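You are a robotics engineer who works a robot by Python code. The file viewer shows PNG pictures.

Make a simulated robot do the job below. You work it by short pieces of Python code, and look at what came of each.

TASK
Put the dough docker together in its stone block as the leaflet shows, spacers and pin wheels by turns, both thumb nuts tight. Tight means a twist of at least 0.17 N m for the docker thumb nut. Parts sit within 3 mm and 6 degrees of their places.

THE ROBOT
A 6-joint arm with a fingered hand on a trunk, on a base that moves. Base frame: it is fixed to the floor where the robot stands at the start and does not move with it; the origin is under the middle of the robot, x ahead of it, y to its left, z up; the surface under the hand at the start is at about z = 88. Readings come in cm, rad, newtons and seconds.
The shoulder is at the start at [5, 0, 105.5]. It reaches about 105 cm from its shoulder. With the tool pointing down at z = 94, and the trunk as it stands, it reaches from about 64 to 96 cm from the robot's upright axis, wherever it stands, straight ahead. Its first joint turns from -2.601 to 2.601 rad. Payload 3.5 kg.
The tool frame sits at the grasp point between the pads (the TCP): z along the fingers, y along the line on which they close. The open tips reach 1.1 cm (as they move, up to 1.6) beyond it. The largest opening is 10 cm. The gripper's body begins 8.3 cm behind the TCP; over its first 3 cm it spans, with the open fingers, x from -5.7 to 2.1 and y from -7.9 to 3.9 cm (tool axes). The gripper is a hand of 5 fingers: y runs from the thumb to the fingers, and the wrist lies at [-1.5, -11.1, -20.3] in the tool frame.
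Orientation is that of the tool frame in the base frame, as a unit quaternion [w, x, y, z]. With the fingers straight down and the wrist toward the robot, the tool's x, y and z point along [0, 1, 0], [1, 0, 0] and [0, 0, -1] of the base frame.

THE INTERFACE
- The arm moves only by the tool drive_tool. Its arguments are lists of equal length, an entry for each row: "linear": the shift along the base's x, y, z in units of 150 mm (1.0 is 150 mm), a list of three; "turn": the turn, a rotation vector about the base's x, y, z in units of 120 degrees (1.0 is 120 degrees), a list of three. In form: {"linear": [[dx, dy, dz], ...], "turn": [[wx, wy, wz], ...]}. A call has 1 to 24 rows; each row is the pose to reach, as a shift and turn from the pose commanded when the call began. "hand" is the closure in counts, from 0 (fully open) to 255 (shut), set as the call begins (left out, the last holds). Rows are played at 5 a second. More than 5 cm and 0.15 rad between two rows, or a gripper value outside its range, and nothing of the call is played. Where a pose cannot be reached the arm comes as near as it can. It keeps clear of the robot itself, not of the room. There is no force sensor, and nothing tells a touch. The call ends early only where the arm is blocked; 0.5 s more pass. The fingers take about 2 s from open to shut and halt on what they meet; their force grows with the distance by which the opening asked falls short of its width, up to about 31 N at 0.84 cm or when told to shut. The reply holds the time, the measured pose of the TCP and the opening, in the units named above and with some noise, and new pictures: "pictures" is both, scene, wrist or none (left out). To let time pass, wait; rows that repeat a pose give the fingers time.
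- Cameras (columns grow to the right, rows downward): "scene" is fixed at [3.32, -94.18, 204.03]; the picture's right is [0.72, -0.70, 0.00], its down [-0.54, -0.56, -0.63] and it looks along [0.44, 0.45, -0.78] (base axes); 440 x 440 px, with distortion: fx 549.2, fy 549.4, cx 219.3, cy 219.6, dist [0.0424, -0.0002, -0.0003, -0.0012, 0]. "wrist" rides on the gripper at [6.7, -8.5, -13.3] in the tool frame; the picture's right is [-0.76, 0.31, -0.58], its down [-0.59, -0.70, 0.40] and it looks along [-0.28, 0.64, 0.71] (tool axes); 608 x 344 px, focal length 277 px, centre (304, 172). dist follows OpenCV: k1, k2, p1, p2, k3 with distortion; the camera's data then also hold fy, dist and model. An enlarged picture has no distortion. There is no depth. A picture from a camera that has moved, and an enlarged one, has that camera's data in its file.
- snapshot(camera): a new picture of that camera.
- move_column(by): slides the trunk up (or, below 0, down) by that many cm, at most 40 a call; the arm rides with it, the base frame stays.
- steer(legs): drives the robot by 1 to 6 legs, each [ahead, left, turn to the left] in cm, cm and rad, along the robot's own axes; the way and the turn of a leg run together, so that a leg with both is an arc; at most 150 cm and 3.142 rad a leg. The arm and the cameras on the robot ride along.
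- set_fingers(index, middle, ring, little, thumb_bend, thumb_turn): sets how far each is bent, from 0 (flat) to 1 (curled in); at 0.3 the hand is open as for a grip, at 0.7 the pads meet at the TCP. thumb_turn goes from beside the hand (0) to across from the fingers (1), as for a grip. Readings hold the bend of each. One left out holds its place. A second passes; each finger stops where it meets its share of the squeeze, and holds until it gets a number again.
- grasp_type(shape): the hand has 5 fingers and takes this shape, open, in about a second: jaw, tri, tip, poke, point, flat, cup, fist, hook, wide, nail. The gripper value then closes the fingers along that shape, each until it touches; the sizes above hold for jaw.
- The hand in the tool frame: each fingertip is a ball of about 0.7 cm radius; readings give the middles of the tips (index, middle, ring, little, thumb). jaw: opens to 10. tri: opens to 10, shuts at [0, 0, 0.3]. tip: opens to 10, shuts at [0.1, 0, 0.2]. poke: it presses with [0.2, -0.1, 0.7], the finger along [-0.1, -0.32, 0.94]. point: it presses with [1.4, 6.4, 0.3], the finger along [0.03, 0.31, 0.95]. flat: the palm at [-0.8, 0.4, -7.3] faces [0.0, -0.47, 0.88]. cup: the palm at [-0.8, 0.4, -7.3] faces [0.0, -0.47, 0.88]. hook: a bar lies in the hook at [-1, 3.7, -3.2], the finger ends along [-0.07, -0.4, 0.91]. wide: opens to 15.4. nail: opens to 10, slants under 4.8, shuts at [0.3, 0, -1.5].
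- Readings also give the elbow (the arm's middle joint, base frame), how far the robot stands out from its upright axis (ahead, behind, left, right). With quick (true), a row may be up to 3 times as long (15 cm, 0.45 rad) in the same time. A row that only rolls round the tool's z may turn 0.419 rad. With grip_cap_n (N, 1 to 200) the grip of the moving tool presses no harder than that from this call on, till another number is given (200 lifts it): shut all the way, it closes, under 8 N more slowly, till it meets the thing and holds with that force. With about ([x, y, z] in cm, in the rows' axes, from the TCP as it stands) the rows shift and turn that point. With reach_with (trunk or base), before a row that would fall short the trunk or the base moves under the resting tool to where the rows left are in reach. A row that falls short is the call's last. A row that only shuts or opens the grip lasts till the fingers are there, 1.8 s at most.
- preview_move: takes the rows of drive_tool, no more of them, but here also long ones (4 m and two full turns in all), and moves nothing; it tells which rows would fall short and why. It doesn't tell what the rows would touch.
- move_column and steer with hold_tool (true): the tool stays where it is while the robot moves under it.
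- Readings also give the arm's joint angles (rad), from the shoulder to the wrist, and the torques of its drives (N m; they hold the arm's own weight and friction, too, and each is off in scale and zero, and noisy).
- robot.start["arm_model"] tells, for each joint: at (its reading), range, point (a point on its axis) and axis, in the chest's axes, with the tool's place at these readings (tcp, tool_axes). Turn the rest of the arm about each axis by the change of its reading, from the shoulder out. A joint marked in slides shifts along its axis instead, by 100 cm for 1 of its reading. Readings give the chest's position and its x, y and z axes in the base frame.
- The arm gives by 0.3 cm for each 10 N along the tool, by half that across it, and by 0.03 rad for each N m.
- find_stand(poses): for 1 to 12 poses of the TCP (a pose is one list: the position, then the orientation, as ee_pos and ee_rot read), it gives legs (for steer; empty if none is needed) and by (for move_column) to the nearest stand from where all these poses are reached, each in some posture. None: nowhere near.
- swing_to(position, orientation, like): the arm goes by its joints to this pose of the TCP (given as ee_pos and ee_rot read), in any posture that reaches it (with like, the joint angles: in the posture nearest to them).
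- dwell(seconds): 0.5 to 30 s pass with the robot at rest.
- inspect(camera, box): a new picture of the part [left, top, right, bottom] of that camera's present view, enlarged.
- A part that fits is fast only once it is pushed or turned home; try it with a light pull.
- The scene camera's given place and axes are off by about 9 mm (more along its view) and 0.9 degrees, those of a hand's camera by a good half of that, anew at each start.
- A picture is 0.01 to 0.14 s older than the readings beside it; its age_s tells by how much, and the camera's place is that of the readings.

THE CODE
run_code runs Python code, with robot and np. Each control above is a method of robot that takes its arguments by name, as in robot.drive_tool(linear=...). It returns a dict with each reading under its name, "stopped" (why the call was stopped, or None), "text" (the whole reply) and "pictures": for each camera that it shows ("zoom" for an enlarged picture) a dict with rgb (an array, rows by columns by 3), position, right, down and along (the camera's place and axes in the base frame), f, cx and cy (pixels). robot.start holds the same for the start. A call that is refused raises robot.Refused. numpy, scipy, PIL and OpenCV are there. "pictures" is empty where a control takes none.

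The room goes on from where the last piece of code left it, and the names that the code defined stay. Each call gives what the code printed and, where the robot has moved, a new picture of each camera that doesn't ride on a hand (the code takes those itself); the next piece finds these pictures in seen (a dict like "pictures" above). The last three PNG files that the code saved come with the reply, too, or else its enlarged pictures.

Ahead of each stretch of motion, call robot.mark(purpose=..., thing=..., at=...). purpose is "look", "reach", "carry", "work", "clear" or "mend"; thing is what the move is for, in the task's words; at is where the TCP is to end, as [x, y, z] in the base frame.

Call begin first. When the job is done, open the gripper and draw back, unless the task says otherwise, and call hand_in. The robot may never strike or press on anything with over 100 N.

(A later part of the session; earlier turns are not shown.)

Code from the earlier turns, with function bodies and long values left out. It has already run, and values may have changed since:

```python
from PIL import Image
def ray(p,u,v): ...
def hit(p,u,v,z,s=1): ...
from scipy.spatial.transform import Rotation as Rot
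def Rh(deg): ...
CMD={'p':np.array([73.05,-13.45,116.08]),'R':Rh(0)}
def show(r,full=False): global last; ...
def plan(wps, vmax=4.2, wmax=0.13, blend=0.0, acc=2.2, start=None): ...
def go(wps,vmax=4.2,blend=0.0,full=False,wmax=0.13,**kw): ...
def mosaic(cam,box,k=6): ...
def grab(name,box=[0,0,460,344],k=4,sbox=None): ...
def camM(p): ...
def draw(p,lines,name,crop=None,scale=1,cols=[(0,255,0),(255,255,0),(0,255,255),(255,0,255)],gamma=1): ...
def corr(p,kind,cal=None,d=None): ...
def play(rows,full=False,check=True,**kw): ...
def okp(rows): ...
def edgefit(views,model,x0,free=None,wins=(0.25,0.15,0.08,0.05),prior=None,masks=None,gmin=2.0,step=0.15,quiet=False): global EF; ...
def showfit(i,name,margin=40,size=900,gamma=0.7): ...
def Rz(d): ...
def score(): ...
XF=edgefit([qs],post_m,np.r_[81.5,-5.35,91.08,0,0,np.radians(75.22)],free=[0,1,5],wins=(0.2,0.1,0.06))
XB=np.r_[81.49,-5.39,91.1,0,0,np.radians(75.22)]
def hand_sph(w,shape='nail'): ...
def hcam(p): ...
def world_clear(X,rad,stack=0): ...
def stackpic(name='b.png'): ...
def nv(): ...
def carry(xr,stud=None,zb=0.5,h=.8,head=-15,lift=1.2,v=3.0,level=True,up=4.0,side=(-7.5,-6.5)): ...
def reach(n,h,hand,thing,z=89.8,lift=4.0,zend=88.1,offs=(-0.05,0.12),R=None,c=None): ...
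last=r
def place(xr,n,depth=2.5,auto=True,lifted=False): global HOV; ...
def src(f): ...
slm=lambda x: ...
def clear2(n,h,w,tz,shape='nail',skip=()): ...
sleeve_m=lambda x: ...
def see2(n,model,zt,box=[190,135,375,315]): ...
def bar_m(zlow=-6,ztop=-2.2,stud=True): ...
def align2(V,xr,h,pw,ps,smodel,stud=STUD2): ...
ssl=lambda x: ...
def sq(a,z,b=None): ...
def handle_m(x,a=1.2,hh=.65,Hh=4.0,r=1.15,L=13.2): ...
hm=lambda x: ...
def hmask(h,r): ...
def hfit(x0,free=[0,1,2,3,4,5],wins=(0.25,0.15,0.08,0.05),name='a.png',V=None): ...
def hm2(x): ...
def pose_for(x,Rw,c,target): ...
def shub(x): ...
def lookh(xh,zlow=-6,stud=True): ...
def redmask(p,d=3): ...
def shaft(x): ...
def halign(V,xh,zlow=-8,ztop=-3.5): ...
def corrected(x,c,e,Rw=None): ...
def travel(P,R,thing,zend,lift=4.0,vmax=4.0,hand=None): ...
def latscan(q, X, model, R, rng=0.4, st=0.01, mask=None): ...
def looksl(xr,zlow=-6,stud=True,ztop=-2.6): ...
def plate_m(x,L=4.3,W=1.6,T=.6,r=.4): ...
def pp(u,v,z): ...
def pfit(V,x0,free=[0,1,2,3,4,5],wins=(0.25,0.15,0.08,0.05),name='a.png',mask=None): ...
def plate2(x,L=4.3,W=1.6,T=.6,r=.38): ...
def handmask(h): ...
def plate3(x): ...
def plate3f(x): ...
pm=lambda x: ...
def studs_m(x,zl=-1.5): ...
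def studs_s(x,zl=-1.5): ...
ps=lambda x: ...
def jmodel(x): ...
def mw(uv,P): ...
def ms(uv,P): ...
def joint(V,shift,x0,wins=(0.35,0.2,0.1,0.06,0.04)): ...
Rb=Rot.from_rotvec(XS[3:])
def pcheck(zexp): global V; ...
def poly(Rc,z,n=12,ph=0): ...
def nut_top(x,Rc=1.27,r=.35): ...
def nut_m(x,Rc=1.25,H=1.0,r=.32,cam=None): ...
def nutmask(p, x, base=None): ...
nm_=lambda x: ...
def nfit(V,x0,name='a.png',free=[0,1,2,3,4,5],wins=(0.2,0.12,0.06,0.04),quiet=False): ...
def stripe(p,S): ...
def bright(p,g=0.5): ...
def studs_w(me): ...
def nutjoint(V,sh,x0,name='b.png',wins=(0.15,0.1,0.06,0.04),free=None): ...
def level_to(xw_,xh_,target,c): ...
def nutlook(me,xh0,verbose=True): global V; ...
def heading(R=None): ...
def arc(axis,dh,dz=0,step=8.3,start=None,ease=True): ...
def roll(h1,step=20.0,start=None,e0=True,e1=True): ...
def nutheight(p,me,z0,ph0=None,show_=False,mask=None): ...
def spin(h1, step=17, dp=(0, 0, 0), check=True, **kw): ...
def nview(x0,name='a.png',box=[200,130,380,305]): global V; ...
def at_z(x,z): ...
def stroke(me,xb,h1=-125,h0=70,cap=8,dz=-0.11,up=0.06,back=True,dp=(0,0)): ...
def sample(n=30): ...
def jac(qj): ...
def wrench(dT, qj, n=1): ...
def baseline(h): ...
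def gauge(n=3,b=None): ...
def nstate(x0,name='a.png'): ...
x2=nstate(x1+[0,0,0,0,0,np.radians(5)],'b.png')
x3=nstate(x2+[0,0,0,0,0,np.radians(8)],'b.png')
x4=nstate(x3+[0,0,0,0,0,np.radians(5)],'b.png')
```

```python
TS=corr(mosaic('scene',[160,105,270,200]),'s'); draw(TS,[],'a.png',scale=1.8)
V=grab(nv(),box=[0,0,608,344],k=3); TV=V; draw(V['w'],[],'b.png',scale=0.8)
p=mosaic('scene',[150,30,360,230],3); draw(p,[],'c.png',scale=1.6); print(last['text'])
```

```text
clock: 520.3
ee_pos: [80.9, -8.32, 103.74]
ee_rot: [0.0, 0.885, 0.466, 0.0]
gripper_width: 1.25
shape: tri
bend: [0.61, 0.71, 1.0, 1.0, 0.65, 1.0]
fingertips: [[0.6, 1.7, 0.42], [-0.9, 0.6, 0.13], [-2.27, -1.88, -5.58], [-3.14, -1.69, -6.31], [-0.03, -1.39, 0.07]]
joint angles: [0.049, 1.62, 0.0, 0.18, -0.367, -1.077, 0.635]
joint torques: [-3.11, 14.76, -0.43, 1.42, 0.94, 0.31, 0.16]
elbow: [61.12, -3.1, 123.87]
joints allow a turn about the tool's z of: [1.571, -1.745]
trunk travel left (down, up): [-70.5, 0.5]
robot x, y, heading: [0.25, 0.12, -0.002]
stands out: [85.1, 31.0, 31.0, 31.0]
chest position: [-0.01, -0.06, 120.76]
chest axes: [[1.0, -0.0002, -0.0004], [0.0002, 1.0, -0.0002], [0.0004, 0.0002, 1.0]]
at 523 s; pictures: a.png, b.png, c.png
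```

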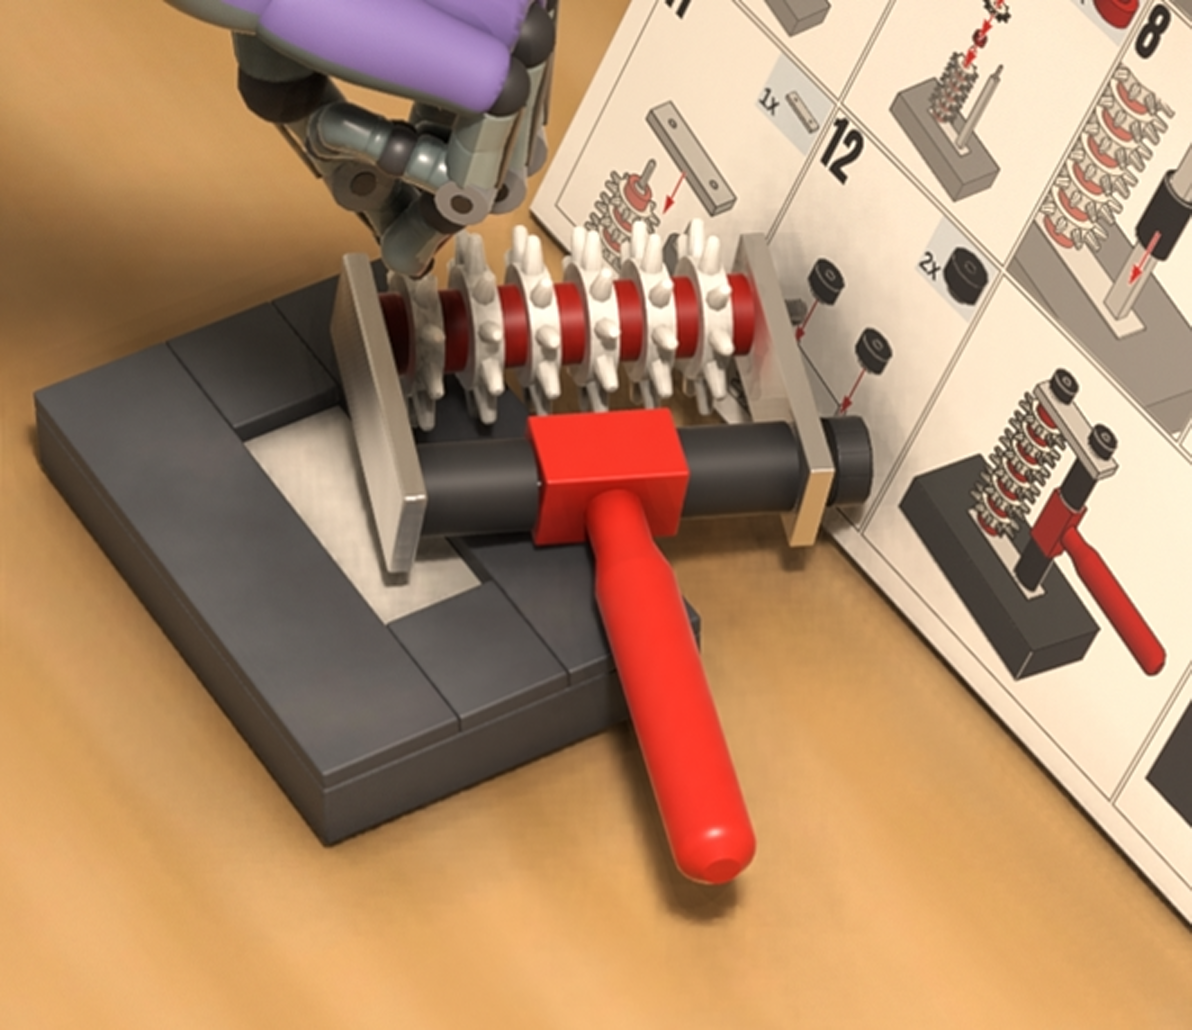

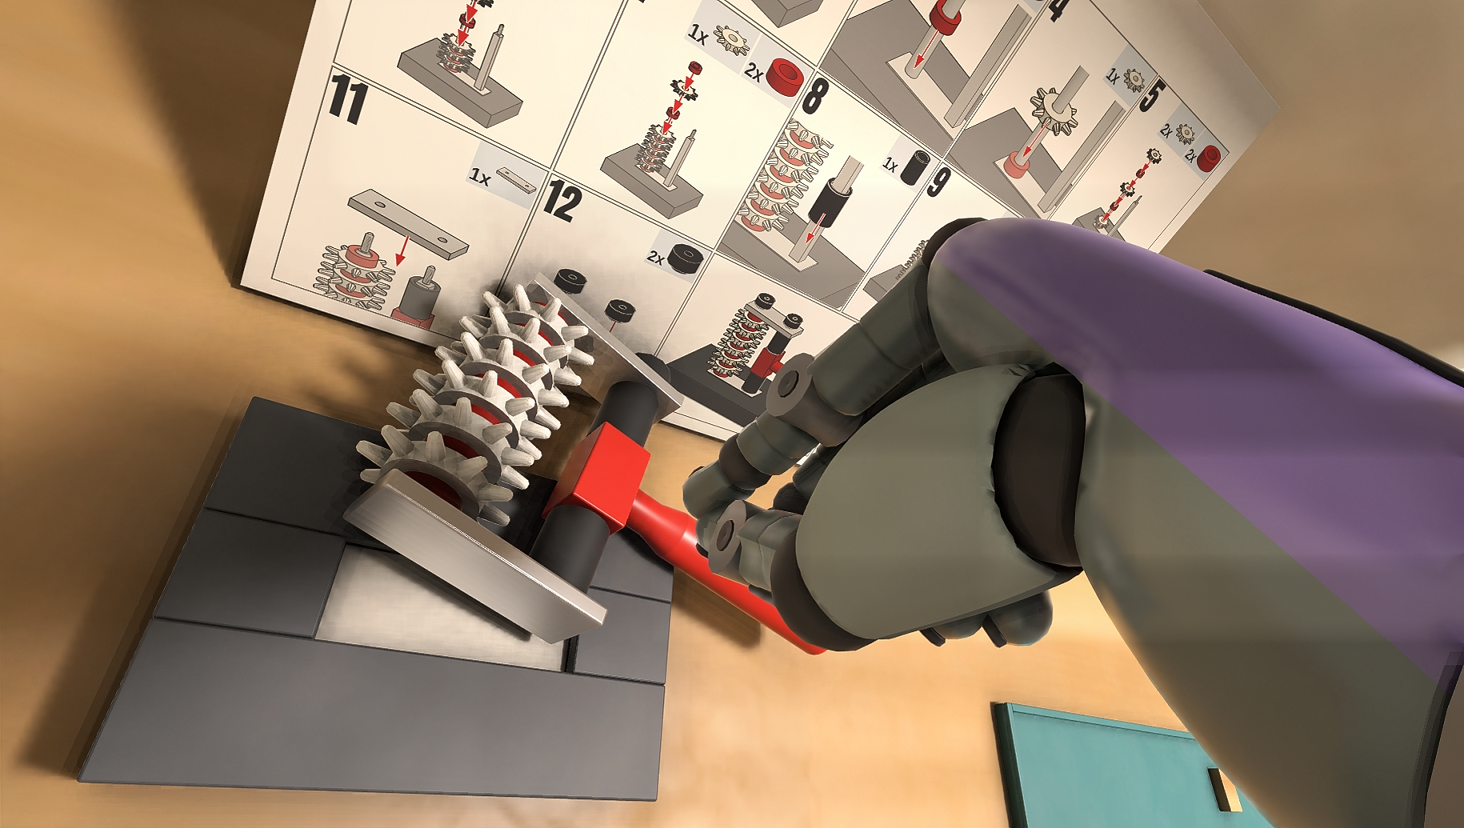

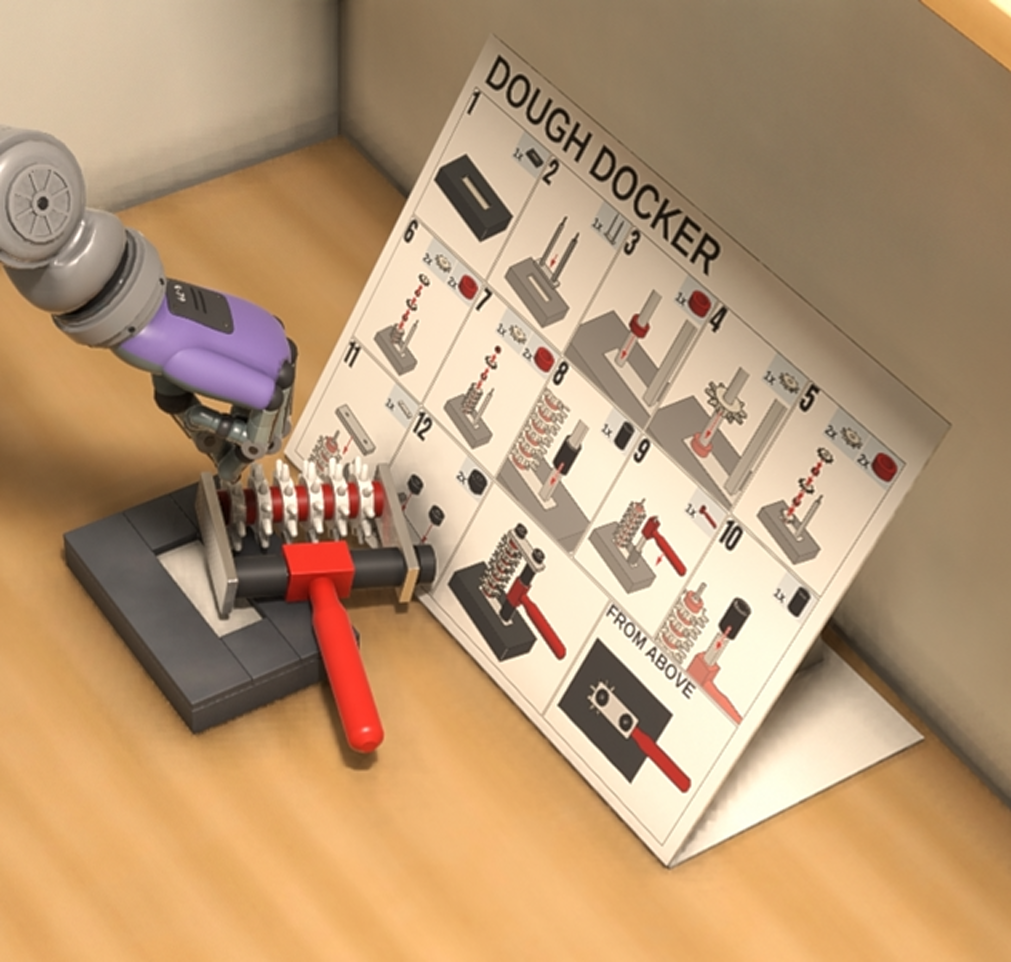

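```python
qw=corr(TV['w'],'w')
def tri2(us,uw):
    o1,d1=ray(TS,*((np.array(us)+.5)/1.8-.5)); o2,d2=ray(qw,*((np.array(uw)+.5)/.8-.5)); t=np.linalg.lstsq(np.c_[d1,-d2],o2-o1,rcond=None)[0]; a,b=o1+d1*t[0],o2+d2*t[1]; return (a+b)/2,np.linalg.norm(a-b)
pts=[((425,497),(607,617),(-4.3,1.6,0)),((366,254),(389,468),(4.3,1.6,0)),((834,470),(684,399),(-4.3,1.6,11.3)),((765,234),(543,273),(4.3,1.6,11.3)),((668,409),(606,423),(-1.45,1.25,7.2)),((688,470),(650,452),(-3.95,1.25,7.2)),((539,480),(627,508),(-3.95,1.25,3.2))]
W=np.array([tri2(a,b)[0] for a,b,c in pts]); M=np.array([c for a,b,c in pts]); print(W,[round(tri2(a,b)[1],2) for a,b,c in pts])
R,_=Rot.align_vectors(W-W.mean(0),M-M.mean(0)); t=W.mean(0)-R.apply(M.mean(0)); print(np.linalg.norm(R.apply(M)+t-W,axis=1)); print(t,R.as_matrix().T)
def dock_m(x):
    out=[('box',[0,0,-.3],[4.3,1.6,.3],.04),('box',[0,0,11.0],[4.3,1.6,.3],.04),('cyl',[-2.7,0,.1],[-2.7,0,3.1],1.24),('cyl',[-2.7,0,7.3],[-2.7,0,10.3],1.24)]
    return out
XD=edgefit([TS,qw],dock_m,np.r_[t,R.as_rotvec()],wins=(0.25,0.15,0.08,0.05),step=0.1,gmin=0.8); RD=Rot.from_rotvec(XD[3:]); print(XD[:3],RD.as_matrix().T)
showfit(0,'a.png',size=1100,margin=60); showfit(1,'b.png',size=1000,margin=60);
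for nm,c in(('base lower edge sq out',(-4.3,-1.6,-.6)),('base lower edge sq in',(-4.3,-1.6,0)),('base lower ax out',(4.3,-1.6,-.6)),('base lower ax in',(4.3,-1.6,0)),('plate end sq',(-4.3,0,11)),('plate end ax',(4.3,0,11)),('plate low sq',(-4.3,-1.6,11.3)),('plate low ax',(4.3,-1.6,11.3)),('handle end',(-16.6,0,5.2)),('hub low',(-3.95,-1.25,3.2)),('nut top',(-2.7,0,12.75)),('stud',(2.7,0,12.46))):
    w=XD[:3]+RD.apply(c); print(nm,w,'block axes',Rb.inv().apply(w-XB[:3]))
```

```text
[[ 80.24  -9.17  94.7 ]
 [ 85.01  -2.01  95.76]
 [ 89.9  -15.07  93.17]
 [ 94.42  -8.07  94.38]
 [ 88.08 -10.57  93.64]
 [ 86.9  -12.54  93.53]
 [ 83.78 -10.48  94.23]] [np.float64(0.15), np.float64(0.01), np.float64(0.01), np.float64(0.03), np.float64(0.01), np.float64(0.09), np.float64(0.92)]
[0.25 0.1  0.14 0.25 0.16 0.2  0.49]
[82.72 -5.33 93.7 ] [[ 0.54  0.83  0.12]
 [ 0.04 -0.18  0.98]
 [ 0.84 -0.52 -0.13]]
edges [555, 509] inl 0.54 med 0.026 sd [0.003, 0.003, 0.006, 0.001, 0.001, 0.001]
[82.6  -5.34 93.82] [[ 0.53  0.83  0.16]
 [ 0.04 -0.21  0.98]
 [ 0.85 -0.51 -0.14]]
base lower edge sq out [79.76 -8.27 91.64] block axes [-3.23  0.93  0.54]
base lower edge sq in [80.26 -8.58 91.56] block axes [-3.39  0.36  0.46]
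base lower ax out [84.32 -1.12 93.05] block axes [ 4.86 -1.64  1.95]
base lower ax in [84.83 -1.43 92.96] block axes [ 4.69 -2.21  1.86]
plate end sq [ 89.63 -14.56  91.54] block axes [ -6.76 -10.23   0.44]
plate end ax [94.2  -7.41 92.95] block axes [  1.33 -12.8    1.85]
plate low sq [ 89.83 -14.37  89.94] block axes [ -6.52 -10.37  -1.16]
plate low ax [94.4  -7.22 91.34] block axes [  1.56 -12.94   0.24]
handle end [ 78.19 -21.81  90.36] block axes [-16.72  -1.05  -0.74]
hub low [ 83.17 -10.    91.5 ] block axes [-4.02 -2.81  0.4 ]
nut top [ 91.96 -14.13  91.55] block axes [ -5.74 -12.37   0.45]
stud [94.59 -9.49 92.48] block axes [ -0.58 -13.71   1.38]
at 523 s; pictures: a.png, b.png
```

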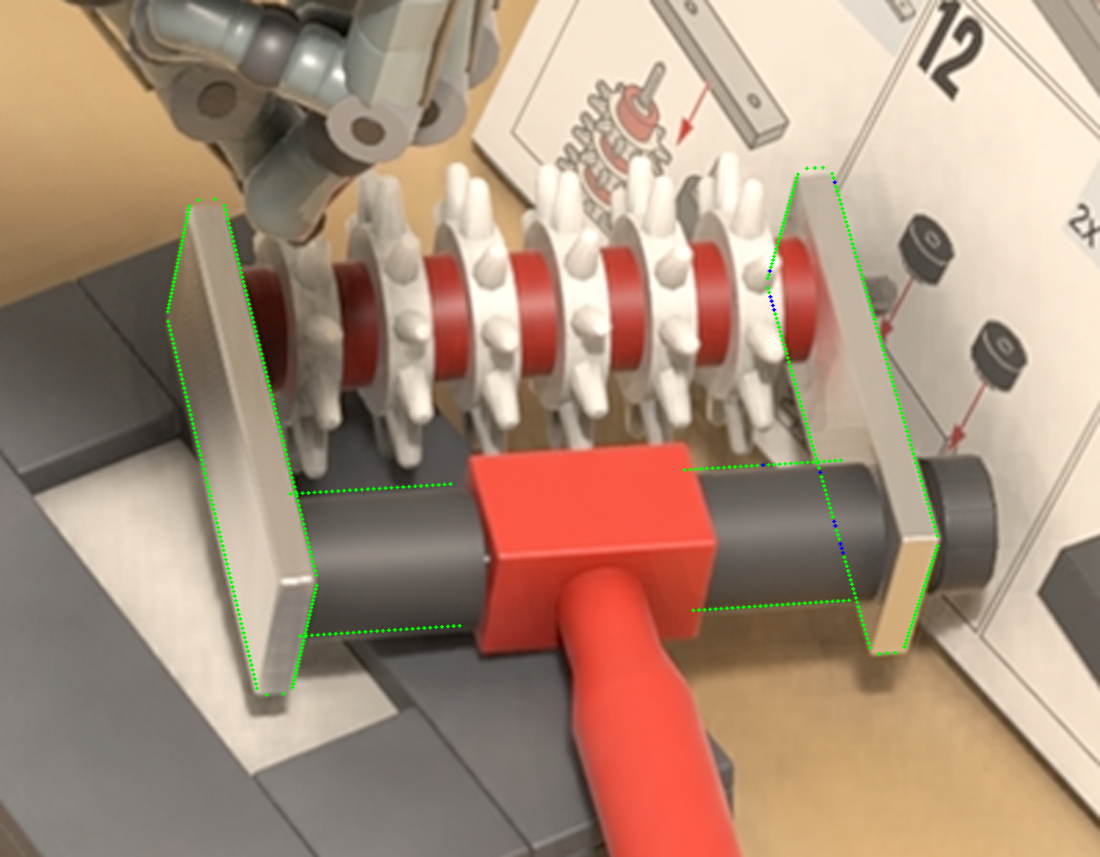

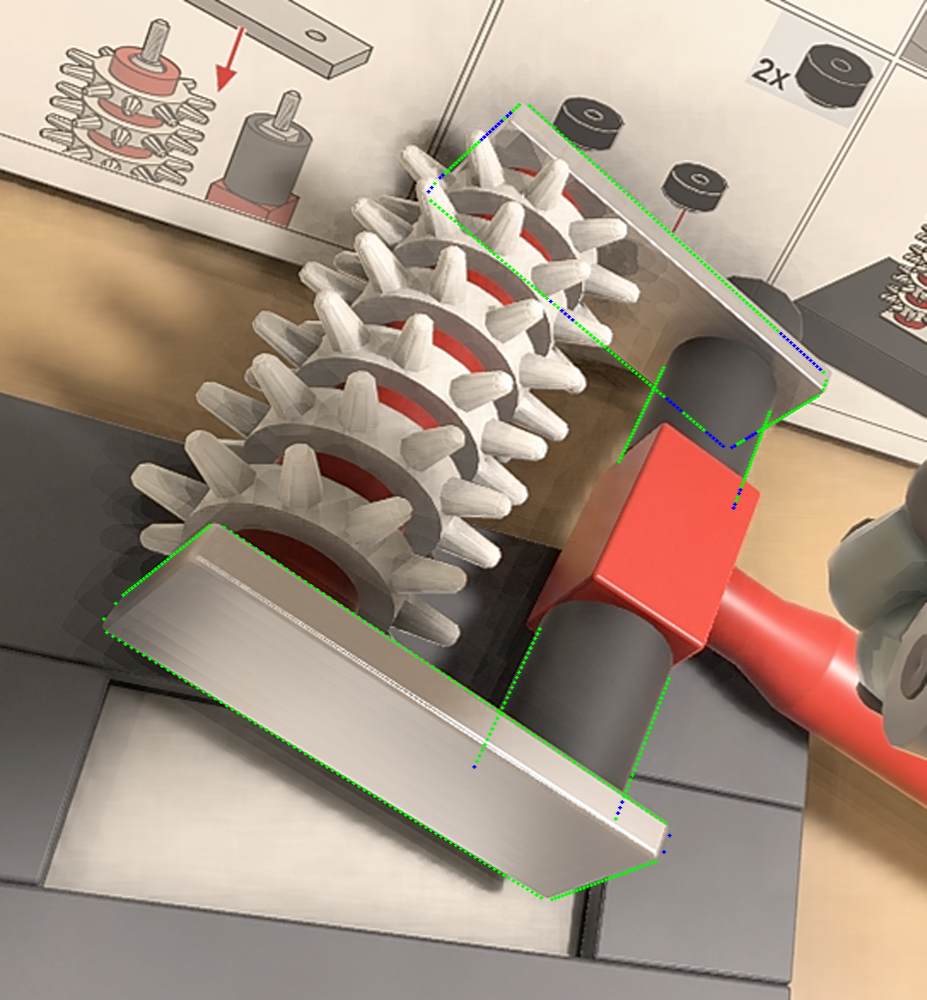

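```python
pc=corr(p,'s'); LA=hit(TS,530,213,88.05,1.8); LB=hit(pc,668,868,88.05,1.6); print(LA,LB,'was (92.95,2.0),(85.4,-39.3)')
u=(LB-LA)/np.linalg.norm(LB-LA); nh=np.array([u[1],-u[0],0]); nh*=-np.sign(nh[0]); LN=nh*np.cos(np.radians(30))+[0,0,np.sin(np.radians(30))]; print(LN)
dl=lambda X:(np.atleast_2d(X)-LA)@LN
print('docker to leaflet',[round(float(dl(XD[:3]+RD.apply(c))[0]),2) for c in((4.3,-1.6,11.3),(2.7,-.3,12.46),(-2.7,-1.25,12.75),(4.3,0,11))])
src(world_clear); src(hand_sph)
def dock_pts():
    P=[[a,b,c] for a in(-4.3,4.3) for b in(-1.6,1.6) for c in(-.6,0,10.7,11.3)]
    P+=[[a,b,c] for a in(-3.95,-1.45) for b in(-1.25,1.25) for c in(3.2,7.2)]
    A=np.radians(np.arange(0,360,12))
    for k in range(6): P+=[[2.7+2.62*np.cos(a),2.62*np.sin(a),1.2+1.6*k] for a in A]
    P+=[[x,1.1*np.cos(a),5.2+1.1*np.sin(a)] for x in np.arange(-16.4,-6.5,1.0) for a in A]
    return np.array(P)
DP=dock_pts()
def ground(X):
    B=Rb.inv().apply(X-XB[:3]); return np.where((abs(B[:,0])<8.5)&(abs(B[:,1])<5.85),91.1,88.05)
X=XD[:3]+RD.apply(DP); g=X[:,2]-ground(X); k=np.argsort(g)[:12]; print(np.c_[DP[k],g[k]])
```

```text
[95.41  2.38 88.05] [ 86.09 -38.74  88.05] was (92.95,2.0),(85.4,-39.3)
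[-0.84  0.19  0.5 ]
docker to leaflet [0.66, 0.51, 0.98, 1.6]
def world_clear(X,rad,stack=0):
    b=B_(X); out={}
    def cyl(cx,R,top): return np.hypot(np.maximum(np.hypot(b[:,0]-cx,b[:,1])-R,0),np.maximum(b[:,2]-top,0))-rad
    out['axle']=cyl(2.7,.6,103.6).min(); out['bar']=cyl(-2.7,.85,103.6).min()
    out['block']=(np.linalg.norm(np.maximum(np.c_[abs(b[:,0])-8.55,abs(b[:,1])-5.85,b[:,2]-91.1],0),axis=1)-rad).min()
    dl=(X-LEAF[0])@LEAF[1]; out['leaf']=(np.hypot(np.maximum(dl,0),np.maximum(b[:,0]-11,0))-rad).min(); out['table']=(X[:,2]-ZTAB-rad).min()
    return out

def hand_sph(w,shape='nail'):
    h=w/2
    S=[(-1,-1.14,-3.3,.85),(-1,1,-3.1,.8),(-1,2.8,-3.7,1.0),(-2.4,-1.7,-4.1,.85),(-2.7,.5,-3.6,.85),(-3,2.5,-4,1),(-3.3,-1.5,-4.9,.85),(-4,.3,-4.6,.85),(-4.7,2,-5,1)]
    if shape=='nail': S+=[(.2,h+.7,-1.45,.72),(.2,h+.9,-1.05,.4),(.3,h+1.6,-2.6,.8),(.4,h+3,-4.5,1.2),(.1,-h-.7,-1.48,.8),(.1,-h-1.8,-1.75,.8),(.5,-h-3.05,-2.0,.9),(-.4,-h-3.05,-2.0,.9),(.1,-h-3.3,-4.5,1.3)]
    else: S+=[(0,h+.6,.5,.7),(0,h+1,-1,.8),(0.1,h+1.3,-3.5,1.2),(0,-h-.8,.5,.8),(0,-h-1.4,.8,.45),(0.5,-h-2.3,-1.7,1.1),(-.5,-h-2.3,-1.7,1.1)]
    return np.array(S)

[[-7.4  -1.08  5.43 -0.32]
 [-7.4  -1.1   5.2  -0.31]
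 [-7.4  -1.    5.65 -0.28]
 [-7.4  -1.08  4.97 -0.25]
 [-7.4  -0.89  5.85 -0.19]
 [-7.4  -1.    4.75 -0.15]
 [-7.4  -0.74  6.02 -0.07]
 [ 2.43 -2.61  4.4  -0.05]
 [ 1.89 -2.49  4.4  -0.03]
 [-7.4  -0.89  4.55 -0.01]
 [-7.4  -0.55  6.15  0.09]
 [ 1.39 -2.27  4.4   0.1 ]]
at 523 s; pictures: none, as the robot has not moved
```

```python
def toolR(xf,alpha):
    y=xf/np.linalg.norm(xf); up=np.array([0,0,1.])-y*y[2]; up/=np.linalg.norm(up); left=np.cross(up,y)
    u=up*np.cos(np.radians(alpha))+left*np.sin(np.radians(alpha)); z=-u; return Rot.from_matrix(np.c_[np.cross(y,z),y,z])
PC=np.array([0,0.05,10.85]); TIP=np.array([0.05,-0.05,0.2])
def dpose(yaw,slope,th): return Rot.from_euler('ZYX',[yaw,-slope,90-th],degrees=True)
e=RD.as_euler('ZYX',degrees=True); yaw0,sl0,th0=e[0],-e[1],90-e[2]; print(yaw0,sl0,th0)
def erect(N=196,yaw1=None):
    yaw1=np.degrees(XF[5]) if yaw1 is None else yaw1; R=RD; t=XD[:3].copy(); out=[(th0,t.copy(),R)]; X=t+R.apply(DP); g0=(X[:,2]-ground(X)).min()
    for th in np.linspace(th0,90,N)[1:]:
        s=(th-th0); sm_=lambda a:(lambda v:v*v*(3-2*v))(np.clip(a,0,1))
        Rn=dpose(yaw0+(yaw1-yaw0)*sm_((s-10)/80),sl0*(1-sm_(s/36)),th); X=t+R.apply(DP); g=X[:,2]-ground(X); w=np.exp(-(g-g.min())/0.05); c=(w@DP)/w.sum()
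        t=t+R.apply(c)-Rn.apply(c); R=Rn; X=t+R.apply(DP); t[2]-=(X[:,2]-ground(X)).min()-g0*max(0,1-s/5); out.append((th,t.copy(),R))
    return out
ER=erect()
HS=np.vstack([hand_sph(9.6,'tip'),[(x,y,z,1.2) for x in(-4.6,-2,1.2) for y,z in((3,-7.5),(2.5,-10.5),(-3,-9),(-6.5,-10.5))],[(0,-6.6,-4.5,1.3),(6.7,-8.5,-13.3,2.2)]])
DO=np.vstack([DP,[[-2.7+1.25*np.cos(a),1.25*np.sin(a),z] for a in np.radians(np.arange(0,360,20)) for z in(11.7,12.75)]])
for alpha in(12,18,24):
    print('alpha',alpha)
    for th,t,R in ER[::39]:
        Rt=toolR(R.apply([1,0,0]),alpha); p=t+R.apply(PC)-Rt.apply(TIP); X=p+Rt.apply(HS[:,:3]); D=np.linalg.norm(X[:,None]-(t+R.apply(DO))[None],axis=2).min(1)-HS[:,3]; k=D.argmin()
        print(round(th),p.round(1),'base',Rb.inv().apply(t-XB[:3]).round(1),'leaf %.2f'%((dl(X)-0.5-HS[:,3]).min()),'docker %.2f'%D[k],HS[k,:3],okp([(p,Rt)])[0])
```

```text
57.42376552963203 9.40587838591442 -8.360274219641965
alpha 12
-8 [ 91.8 -10.9  92.5] base [ 0.3 -1.1  2.7] leaf 0.07 docker 0.69 [ 0.   5.8 -1. ] True
11 [ 91.2 -10.4  95.6] base [ 0.8 -0.5  2.1] leaf 2.03 docker 0.80 [ 0.   5.8 -1. ] True
31 [90.1 -8.7 98.6] base [ 1.  -0.1  1.7] leaf 4.98 docker 0.81 [ 0.   5.8 -1. ] True
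51 [ 87.7  -6.7 101.2] base [1.  0.5 1.5] leaf 9.17 docker 0.82 [0.  5.4 0.5] True
70 [ 84.3  -5.2 102.6] base [0.9 0.9 1.1] leaf 13.44 docker 0.73 [0.  5.4 0.5] True
90 [ 80.5  -4.1 102.8] base [0.9 1.2 0.6] leaf 16.99 docker 0.67 [0.  5.4 0.5] True
alpha 18
-8 [ 91.8 -10.9  92.5] base [ 0.3 -1.1  2.7] leaf 0.05 docker 0.59 [ 0.   5.8 -1. ] True
11 [ 91.2 -10.4  95.6] base [ 0.8 -0.5  2.1] leaf 2.02 docker 0.79 [ 0.   5.8 -1. ] True
31 [90.1 -8.6 98.6] base [ 1.  -0.1  1.7] leaf 4.96 docker 0.80 [ 0.   5.8 -1. ] True
51 [ 87.7  -6.7 101.2] base [1.  0.5 1.5] leaf 9.16 docker 0.85 [0.  5.4 0.5] True
70 [ 84.3  -5.2 102.6] base [0.9 0.9 1.1] leaf 13.42 docker 0.76 [0.  5.4 0.5] True
90 [ 80.5  -4.1 102.8] base [0.9 1.2 0.6] leaf 16.97 docker 0.69 [0.  5.4 0.5] True
alpha 24
-8 [ 91.8 -10.9  92.5] base [ 0.3 -1.1  2.7] leaf 0.04 docker 0.38 [-1.   2.8 -3.7] True
11 [ 91.1 -10.4  95.6] base [ 0.8 -0.5  2.1] leaf 2.00 docker 0.79 [ 0.   5.8 -1. ] True
31 [90.  -8.6 98.6] base [ 1.  -0.1  1.7] leaf 4.95 docker 0.81 [ 0.   5.8 -1. ] True
51 [ 87.6  -6.7 101.2] base [1.  0.5 1.5] leaf 9.14 docker 0.83 [ 0.   5.8 -1. ] True
70 [ 84.3  -5.2 102.6] base [0.9 0.9 1.1] leaf 13.40 docker 0.79 [0.  5.4 0.5] True
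90 [ 80.5  -4.1 102.8] base [0.9 1.2 0.6] leaf 16.95 docker 0.71 [0.  5.4 0.5] True
at 523 s; pictures: scene
```

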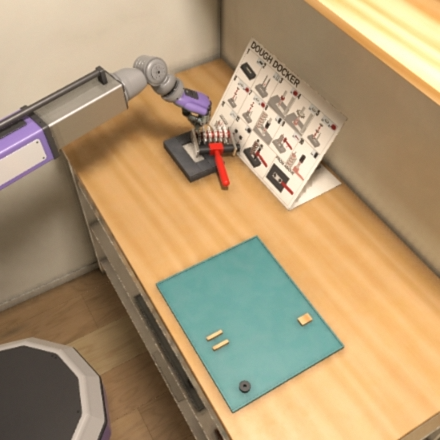

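```python
ALPHA=15; Rt=toolR(RD.apply([1,0,0]),ALPHA); PG=XD[:3]+RD.apply(PC)-Rt.apply(TIP); zt=Rt.apply([0,0,1])
robot.mark(purpose='mend',thing='dough docker',at=[float(v) for v in PG])
r=robot.grasp_type(shape='tip'); show(r); print(r['fingertips'])
rows=plan([(PG-zt*8.5,Rt,2.0),(PG-zt*3.4,Rt,1.0)],blend=1.0,wmax=0.13); print(len(rows))
Dw=XD[:3]+RD.apply(DO)
def clr(p,R):
    X=p+R.apply(HS[:,:3]); return (dl(X)-0.5-HS[:,3]).min(),(np.linalg.norm(X[:,None]-Dw[None],axis=2).min(1)-HS[:,3]).min()
c=np.array([clr(*w) for w in rows]); print(c.min(0)); assert c.min()>0.5
r=play(rows,hand=0); print(r['fingertips'])
V=grab(nv(),box=[100,40,420,344],k=4,sbox=[180,105,270,185]); draw(V['w'],[],'a.png',scale=0.9); draw(V['s'],[],'b.png',scale=1.8);
```

```text
t 523.5 pos [81.03, -8.13, 103.5] err [ 0.17 -0.01  0.05] rot(deg) [-0.1  -0.05 -0.56] w 9.82 stopped None
[[0.11, 5.46, 0.05], [-0.84, -1.32, -3.01], [-2.39, -1.77, -4.28], [-3.26, -1.59, -5.09], [-0.01, -5.21, 0.51]]
18
[2.55 0.77]
t 527.7 pos [90.9, -10.85, 95.87] err [0.13 0.03 0.1 ] rot(deg) [ 0.12  0.09 -1.02] w 10.01 stopped None
[[-0.01, 5.54, -0.16], [-0.88, -1.19, -3.18], [-2.47, -1.65, -4.12], [-3.29, -1.61, -4.87], [-0.03, -5.8, 0.31]]
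at 528 s; pictures: scene, a.png, b.png
```

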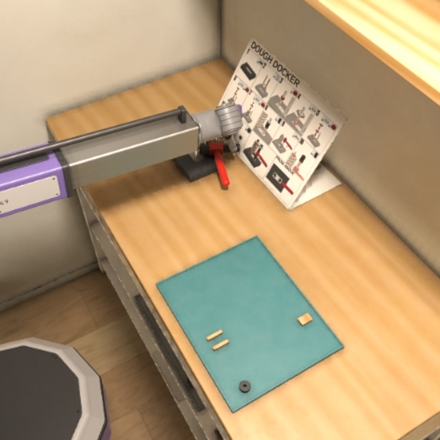

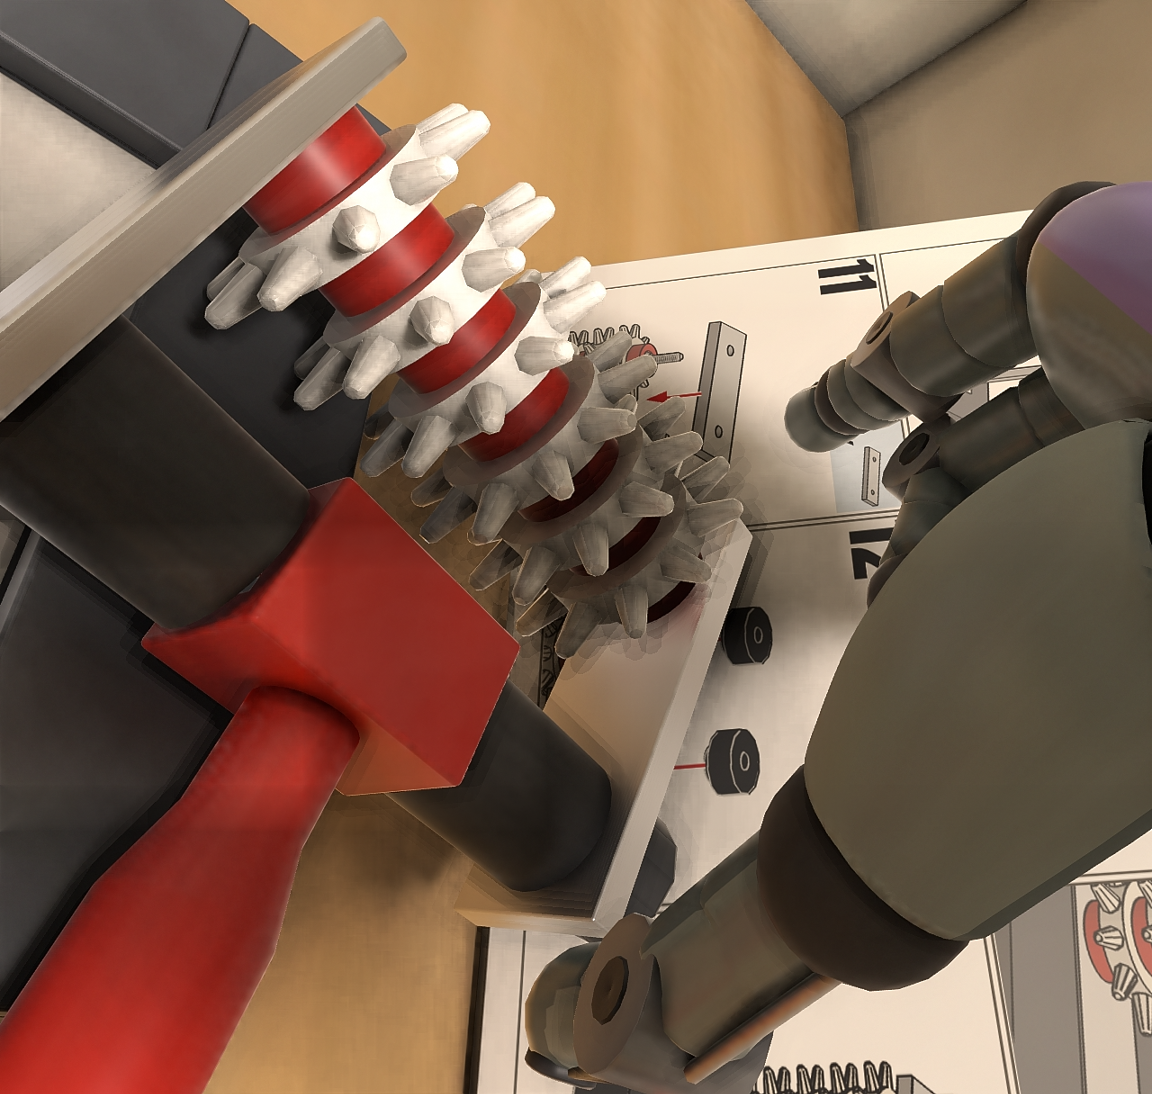

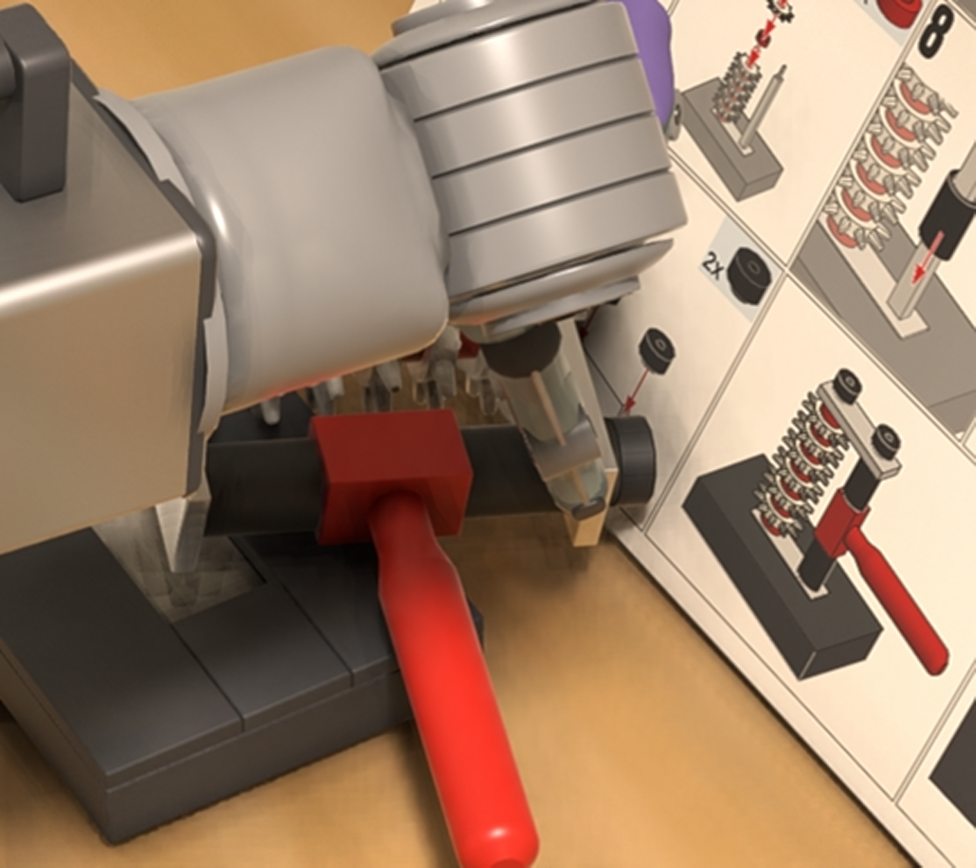

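```python
def dock_w(x):
    return [('line',[-4.2,1.59,10.72],[4.2,1.59,10.72]),('line',[-3.6,1.59,11.28],[4.2,1.59,11.28]),('line',[-4.29,-1.5,10.72],[-4.29,1.3,10.72]),('line',[-4.29,-1.5,11.28],[-4.29,0.8,11.28]),('line',[-4.29,-1.59,10.75],[-4.29,-1.59,11.25]),('line',[4.29,1.59,10.75],[4.29,1.59,11.25]),
            ('line',[-3,1.59,-.02],[4.2,1.59,-.02]),('line',[-2,1.59,-.58],[4.2,1.59,-.58]),('line',[4.29,1.59,-.55],[4.29,1.59,-.05]),('cyl',[-2.7,0,.6],[-2.7,0,3.0],1.24),('cyl',[-2.7,0,8.4],[-2.7,0,10.2],1.24)]
q=bright(corr(V['w'],'w'),0.7)
x3=edgefit([q],dock_w,XD,free=[0,1,2],wins=(0.25,0.15,0.08,0.05),step=0.08,gmin=0.8); print(x3[:3]-XD[:3])
x6=edgefit([q],dock_w,x3,wins=(0.1,0.08,0.05),step=0.08,gmin=0.8); print(x6[:3]-XD[:3],(Rot.from_rotvec(x6[3:])*RD.inv()).as_rotvec(degrees=True)); showfit(0,'a.png',size=1200,margin=40,gamma=1)
h=hcam(V['w']); Qh=Rot.from_matrix(camM(q)@camM(h).T)
def intool(x,c): return Rh(0).inv().apply(h['position']+Qh.inv().apply(x[:3]+Rot.from_rotvec(x[3:]).apply(c)-q['position']))
for x in(x3,x6): print([intool(x,PC+[s*4.3,0,0]).round(2) for s in(1,-1)])
```

```text
edges [495] inl 0.75 med 0.016 sd [0.003, 0.002, 0.004]
[ 0.1   0.07 -0.14]
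edges [510] inl 0.78 med 0.016 sd [0.005, 0.006, 0.01, 0.001, 0.001, 0.001]
[ 0.1   0.07 -0.18] [-0.72  0.31  0.16]
[array([0.12, 4.26, 3.68]), array([-0.02, -4.34,  3.73])]
[array([0.15, 4.26, 3.75]), array([-0.05, -4.34,  3.69])]
at 528 s; pictures: a.png
```

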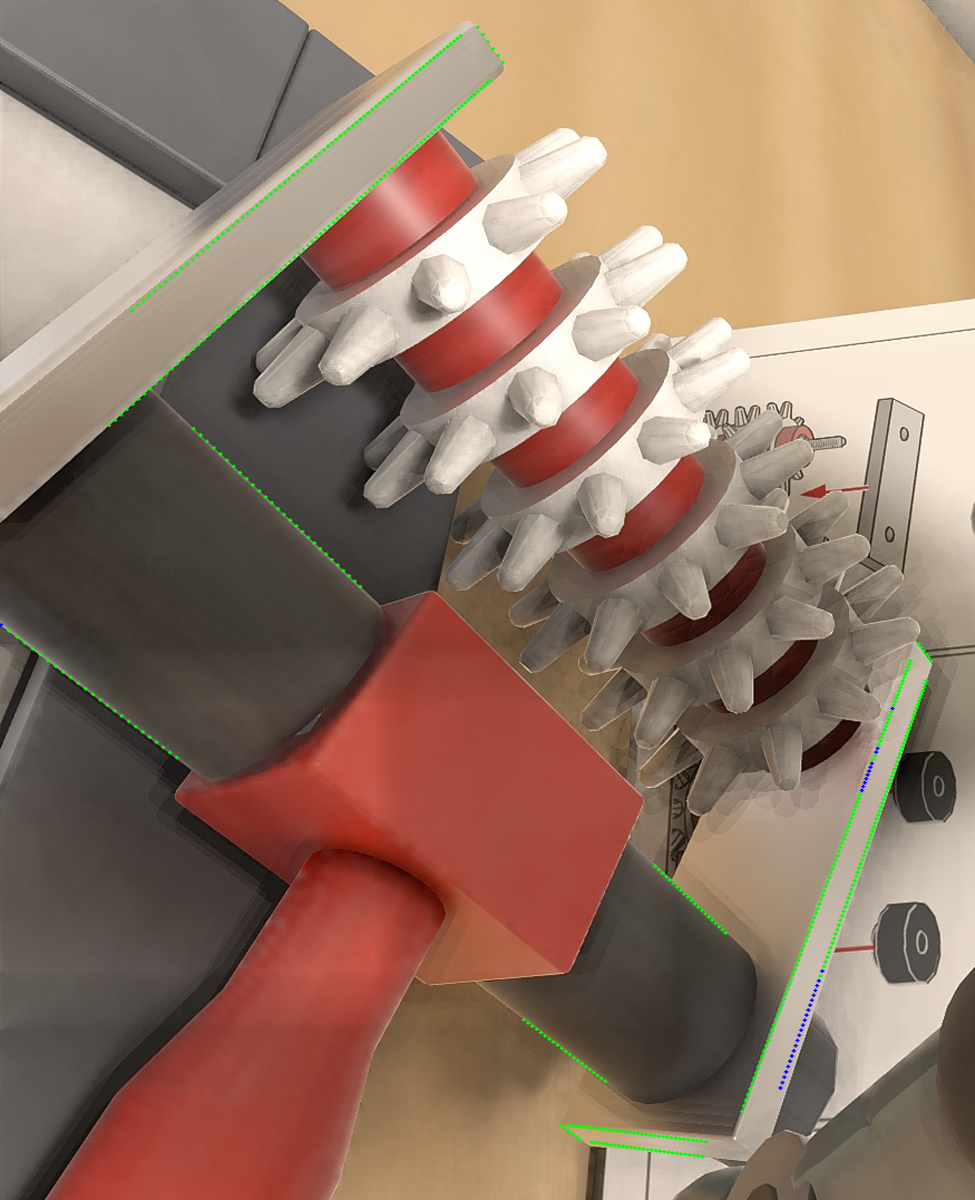

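```python
R0=CMD['R']; t0=last['joint torques'][1]; pg=CMD['p']+R0.apply([0.02,-0.06,3.46])
r=go([(pg,None)],vmax=0.7); print(r['fingertips'][0],r['fingertips'][4],r['joint torques'],t0)
def dock_look(x0,model,free=[0,1,2],name='a.png',box=[100,40,420,344],wins=(0.25,0.15,0.08,0.05),sbox=[160,105,270,200],mask=None):
    global V,q,h,Qh
    V=grab(nv(),box=box,k=4,sbox=sbox); q=bright(corr(V['w'],'w'),0.7); h=hcam(V['w']); Qh=Rot.from_matrix(camM(q)@camM(h).T)
    x=edgefit([q],model,x0,free=free,wins=wins,step=0.08,gmin=0.8,masks=[mask]); showfit(0,name,size=1200,margin=200,gamma=1); draw(V['s'],[],'b.png',scale=1.5)
    print('pinch points in tool',[intool(x,PC+[s*4.3,0,0]).round(2) for s in(1,-1)]); return x
x3=dock_look(XD,dock_w,mask=lambda uv,P:~((P[:,2]>10)&(P[:,0]<-3.3)&(P[:,1]>-0.7))); print(x3[:3]-XD[:3])
```

```text
t 529.2 pos [91.84, -10.92, 92.48] err [0.07 0.02 0.02] rot(deg) [ 0.14  0.09 -1.13] w 10.01 stopped None
[-0.01, 5.54, -0.16] [-0.03, -5.8, 0.31] [0.44, 19.27, -0.02, -5.51, 0.97, -0.09, -0.11] 20.1
edges [322] inl 0.61 med 0.024 sd [0.004, 0.004, 0.004]
pinch points in tool [array([0.03, 4.28, 0.4 ]), array([-0.14, -4.32,  0.41])]
[ 0.05 -0.03 -0.2 ]
at 530 s; pictures: scene, a.png, b.png
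```

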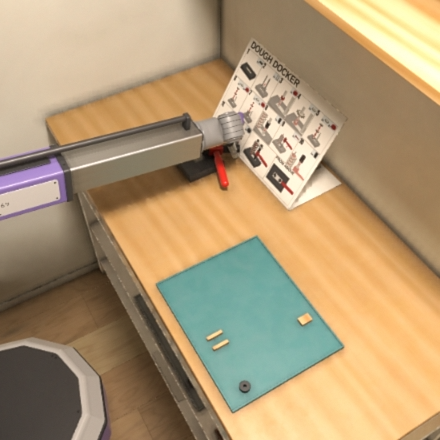

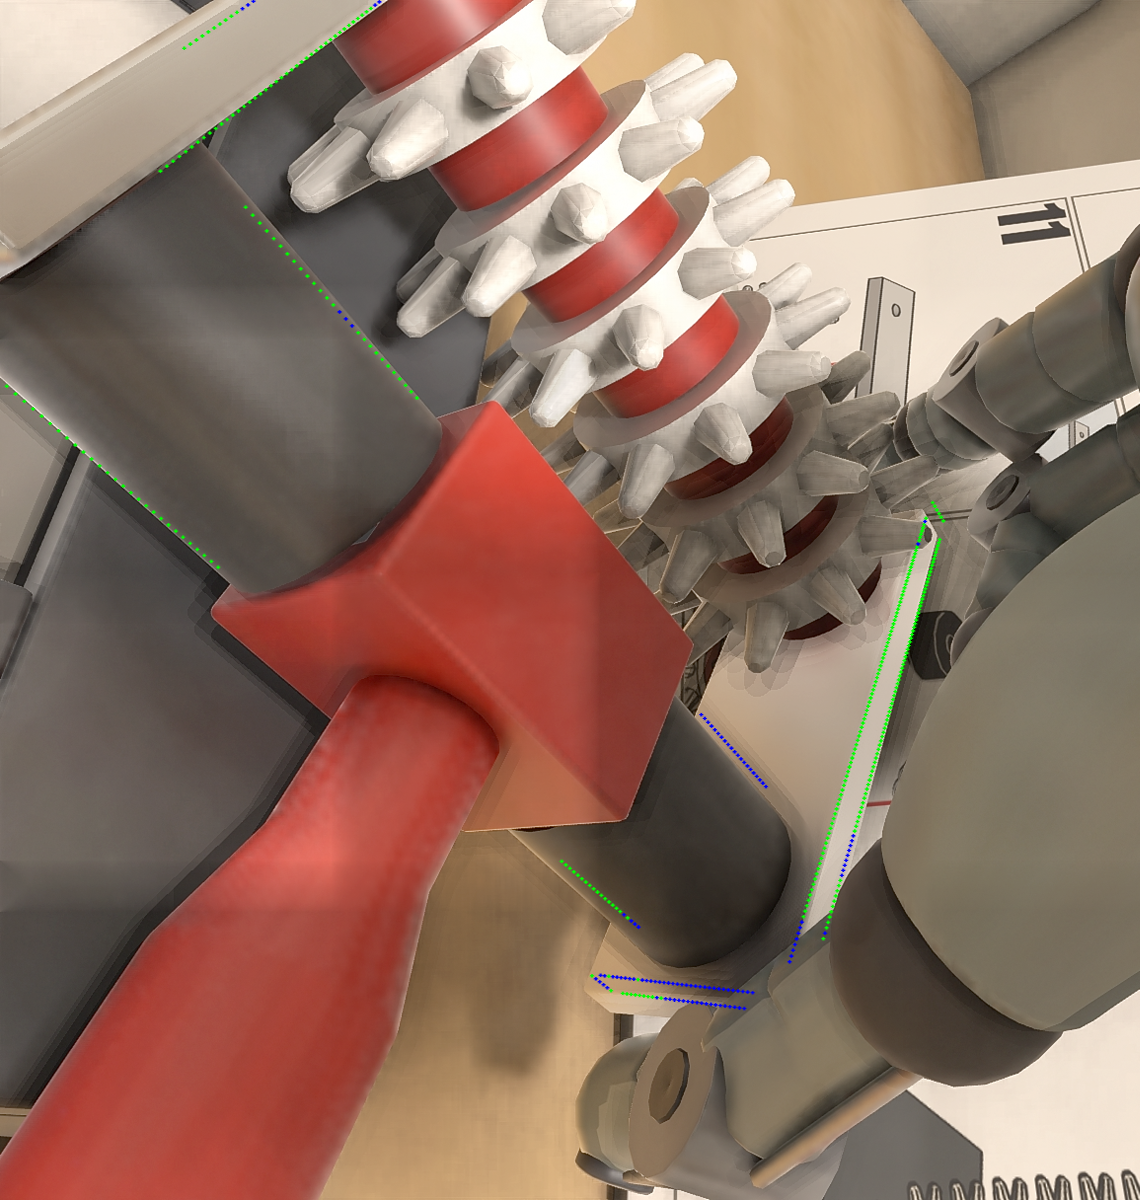

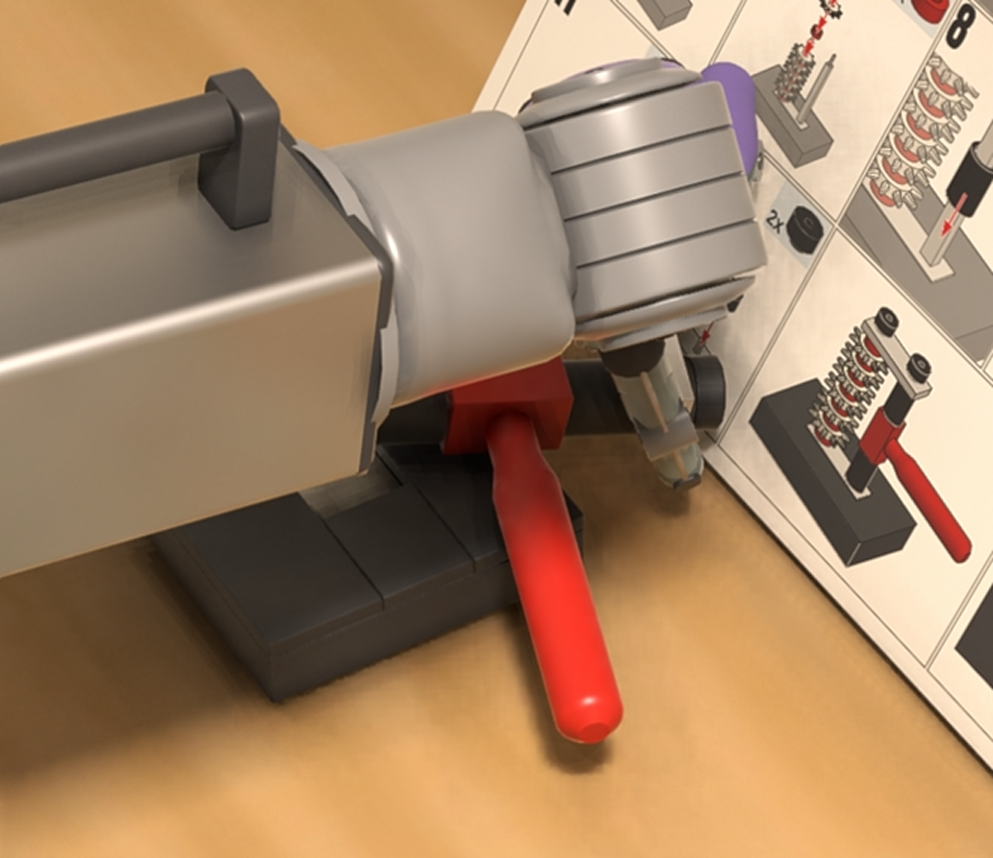

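```python
def top_w(x):
    return [('line',[-2.6,1.59,10.72],[4.2,1.59,10.72]),('line',[-2.4,1.59,11.28],[4.2,1.59,11.28]),('line',[-4.29,-1.5,10.72],[-4.29,0.2,10.72]),('line',[-4.29,-1.5,11.28],[-4.29,-0.5,11.28]),('line',[-4.29,-1.59,10.75],[-4.29,-1.59,11.25]),('line',[4.29,1.59,10.75],[4.29,1.59,11.25]),('line',[-4.2,-1.59,10.72],[-3.0,-1.59,10.72]),('line',[-1.0,-1.59,10.72],[1.0,-1.59,10.72])]
res=[]
for d in(-.1,-.2,-.3):
    x=edgefit([q],top_w,x3+np.r_[RD.apply([d,0,0]),0,0,0],free=[0,1,2],wins=(0.12,0.08,0.05),step=0.04,gmin=0.8,quiet=True); res.append((score(),x)); print(d,score(),[intool(x,PC+[s*4.3,0,0]).round(2) for s in(1,-1)])
x3=max(res,key=lambda t:t[0])[1]; x3=edgefit([q],top_w,x3,free=[0,1,2],wins=(0.05,),step=0.04,gmin=0.8); showfit(0,'a.png',size=1200,margin=120,gamma=1); print(x3[:3]-XD[:3])
xs_=edgefit([corr(V['s'],'s')],lambda x:[('cyl',[-16,0,5.2],[-7,0,5.2],1.1)],XD,free=[0],wins=(0.3,),quiet=True)
Image.fromarray(np.hstack([draw(q_,[],None,crop=[330,200,520,400],scale=3) for q_ in(TS,V['s'])])).save('b.png')
```

```text
-0.1 136 [array([0.2 , 4.03, 0.14]), array([ 0.03, -4.57,  0.15])]
-0.2 118 [array([0.06, 4.03, 0.34]), array([-0.1 , -4.57,  0.35])]
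-0.3 117 [array([0.07, 4.03, 0.34]), array([-0.1 , -4.57,  0.35])]
edges [437] inl 0.64 med 0.021 sd [0.016, 0.003, 0.014]
[-0.29 -0.13 -0.04]
at 530 s; pictures: a.png, b.png
```

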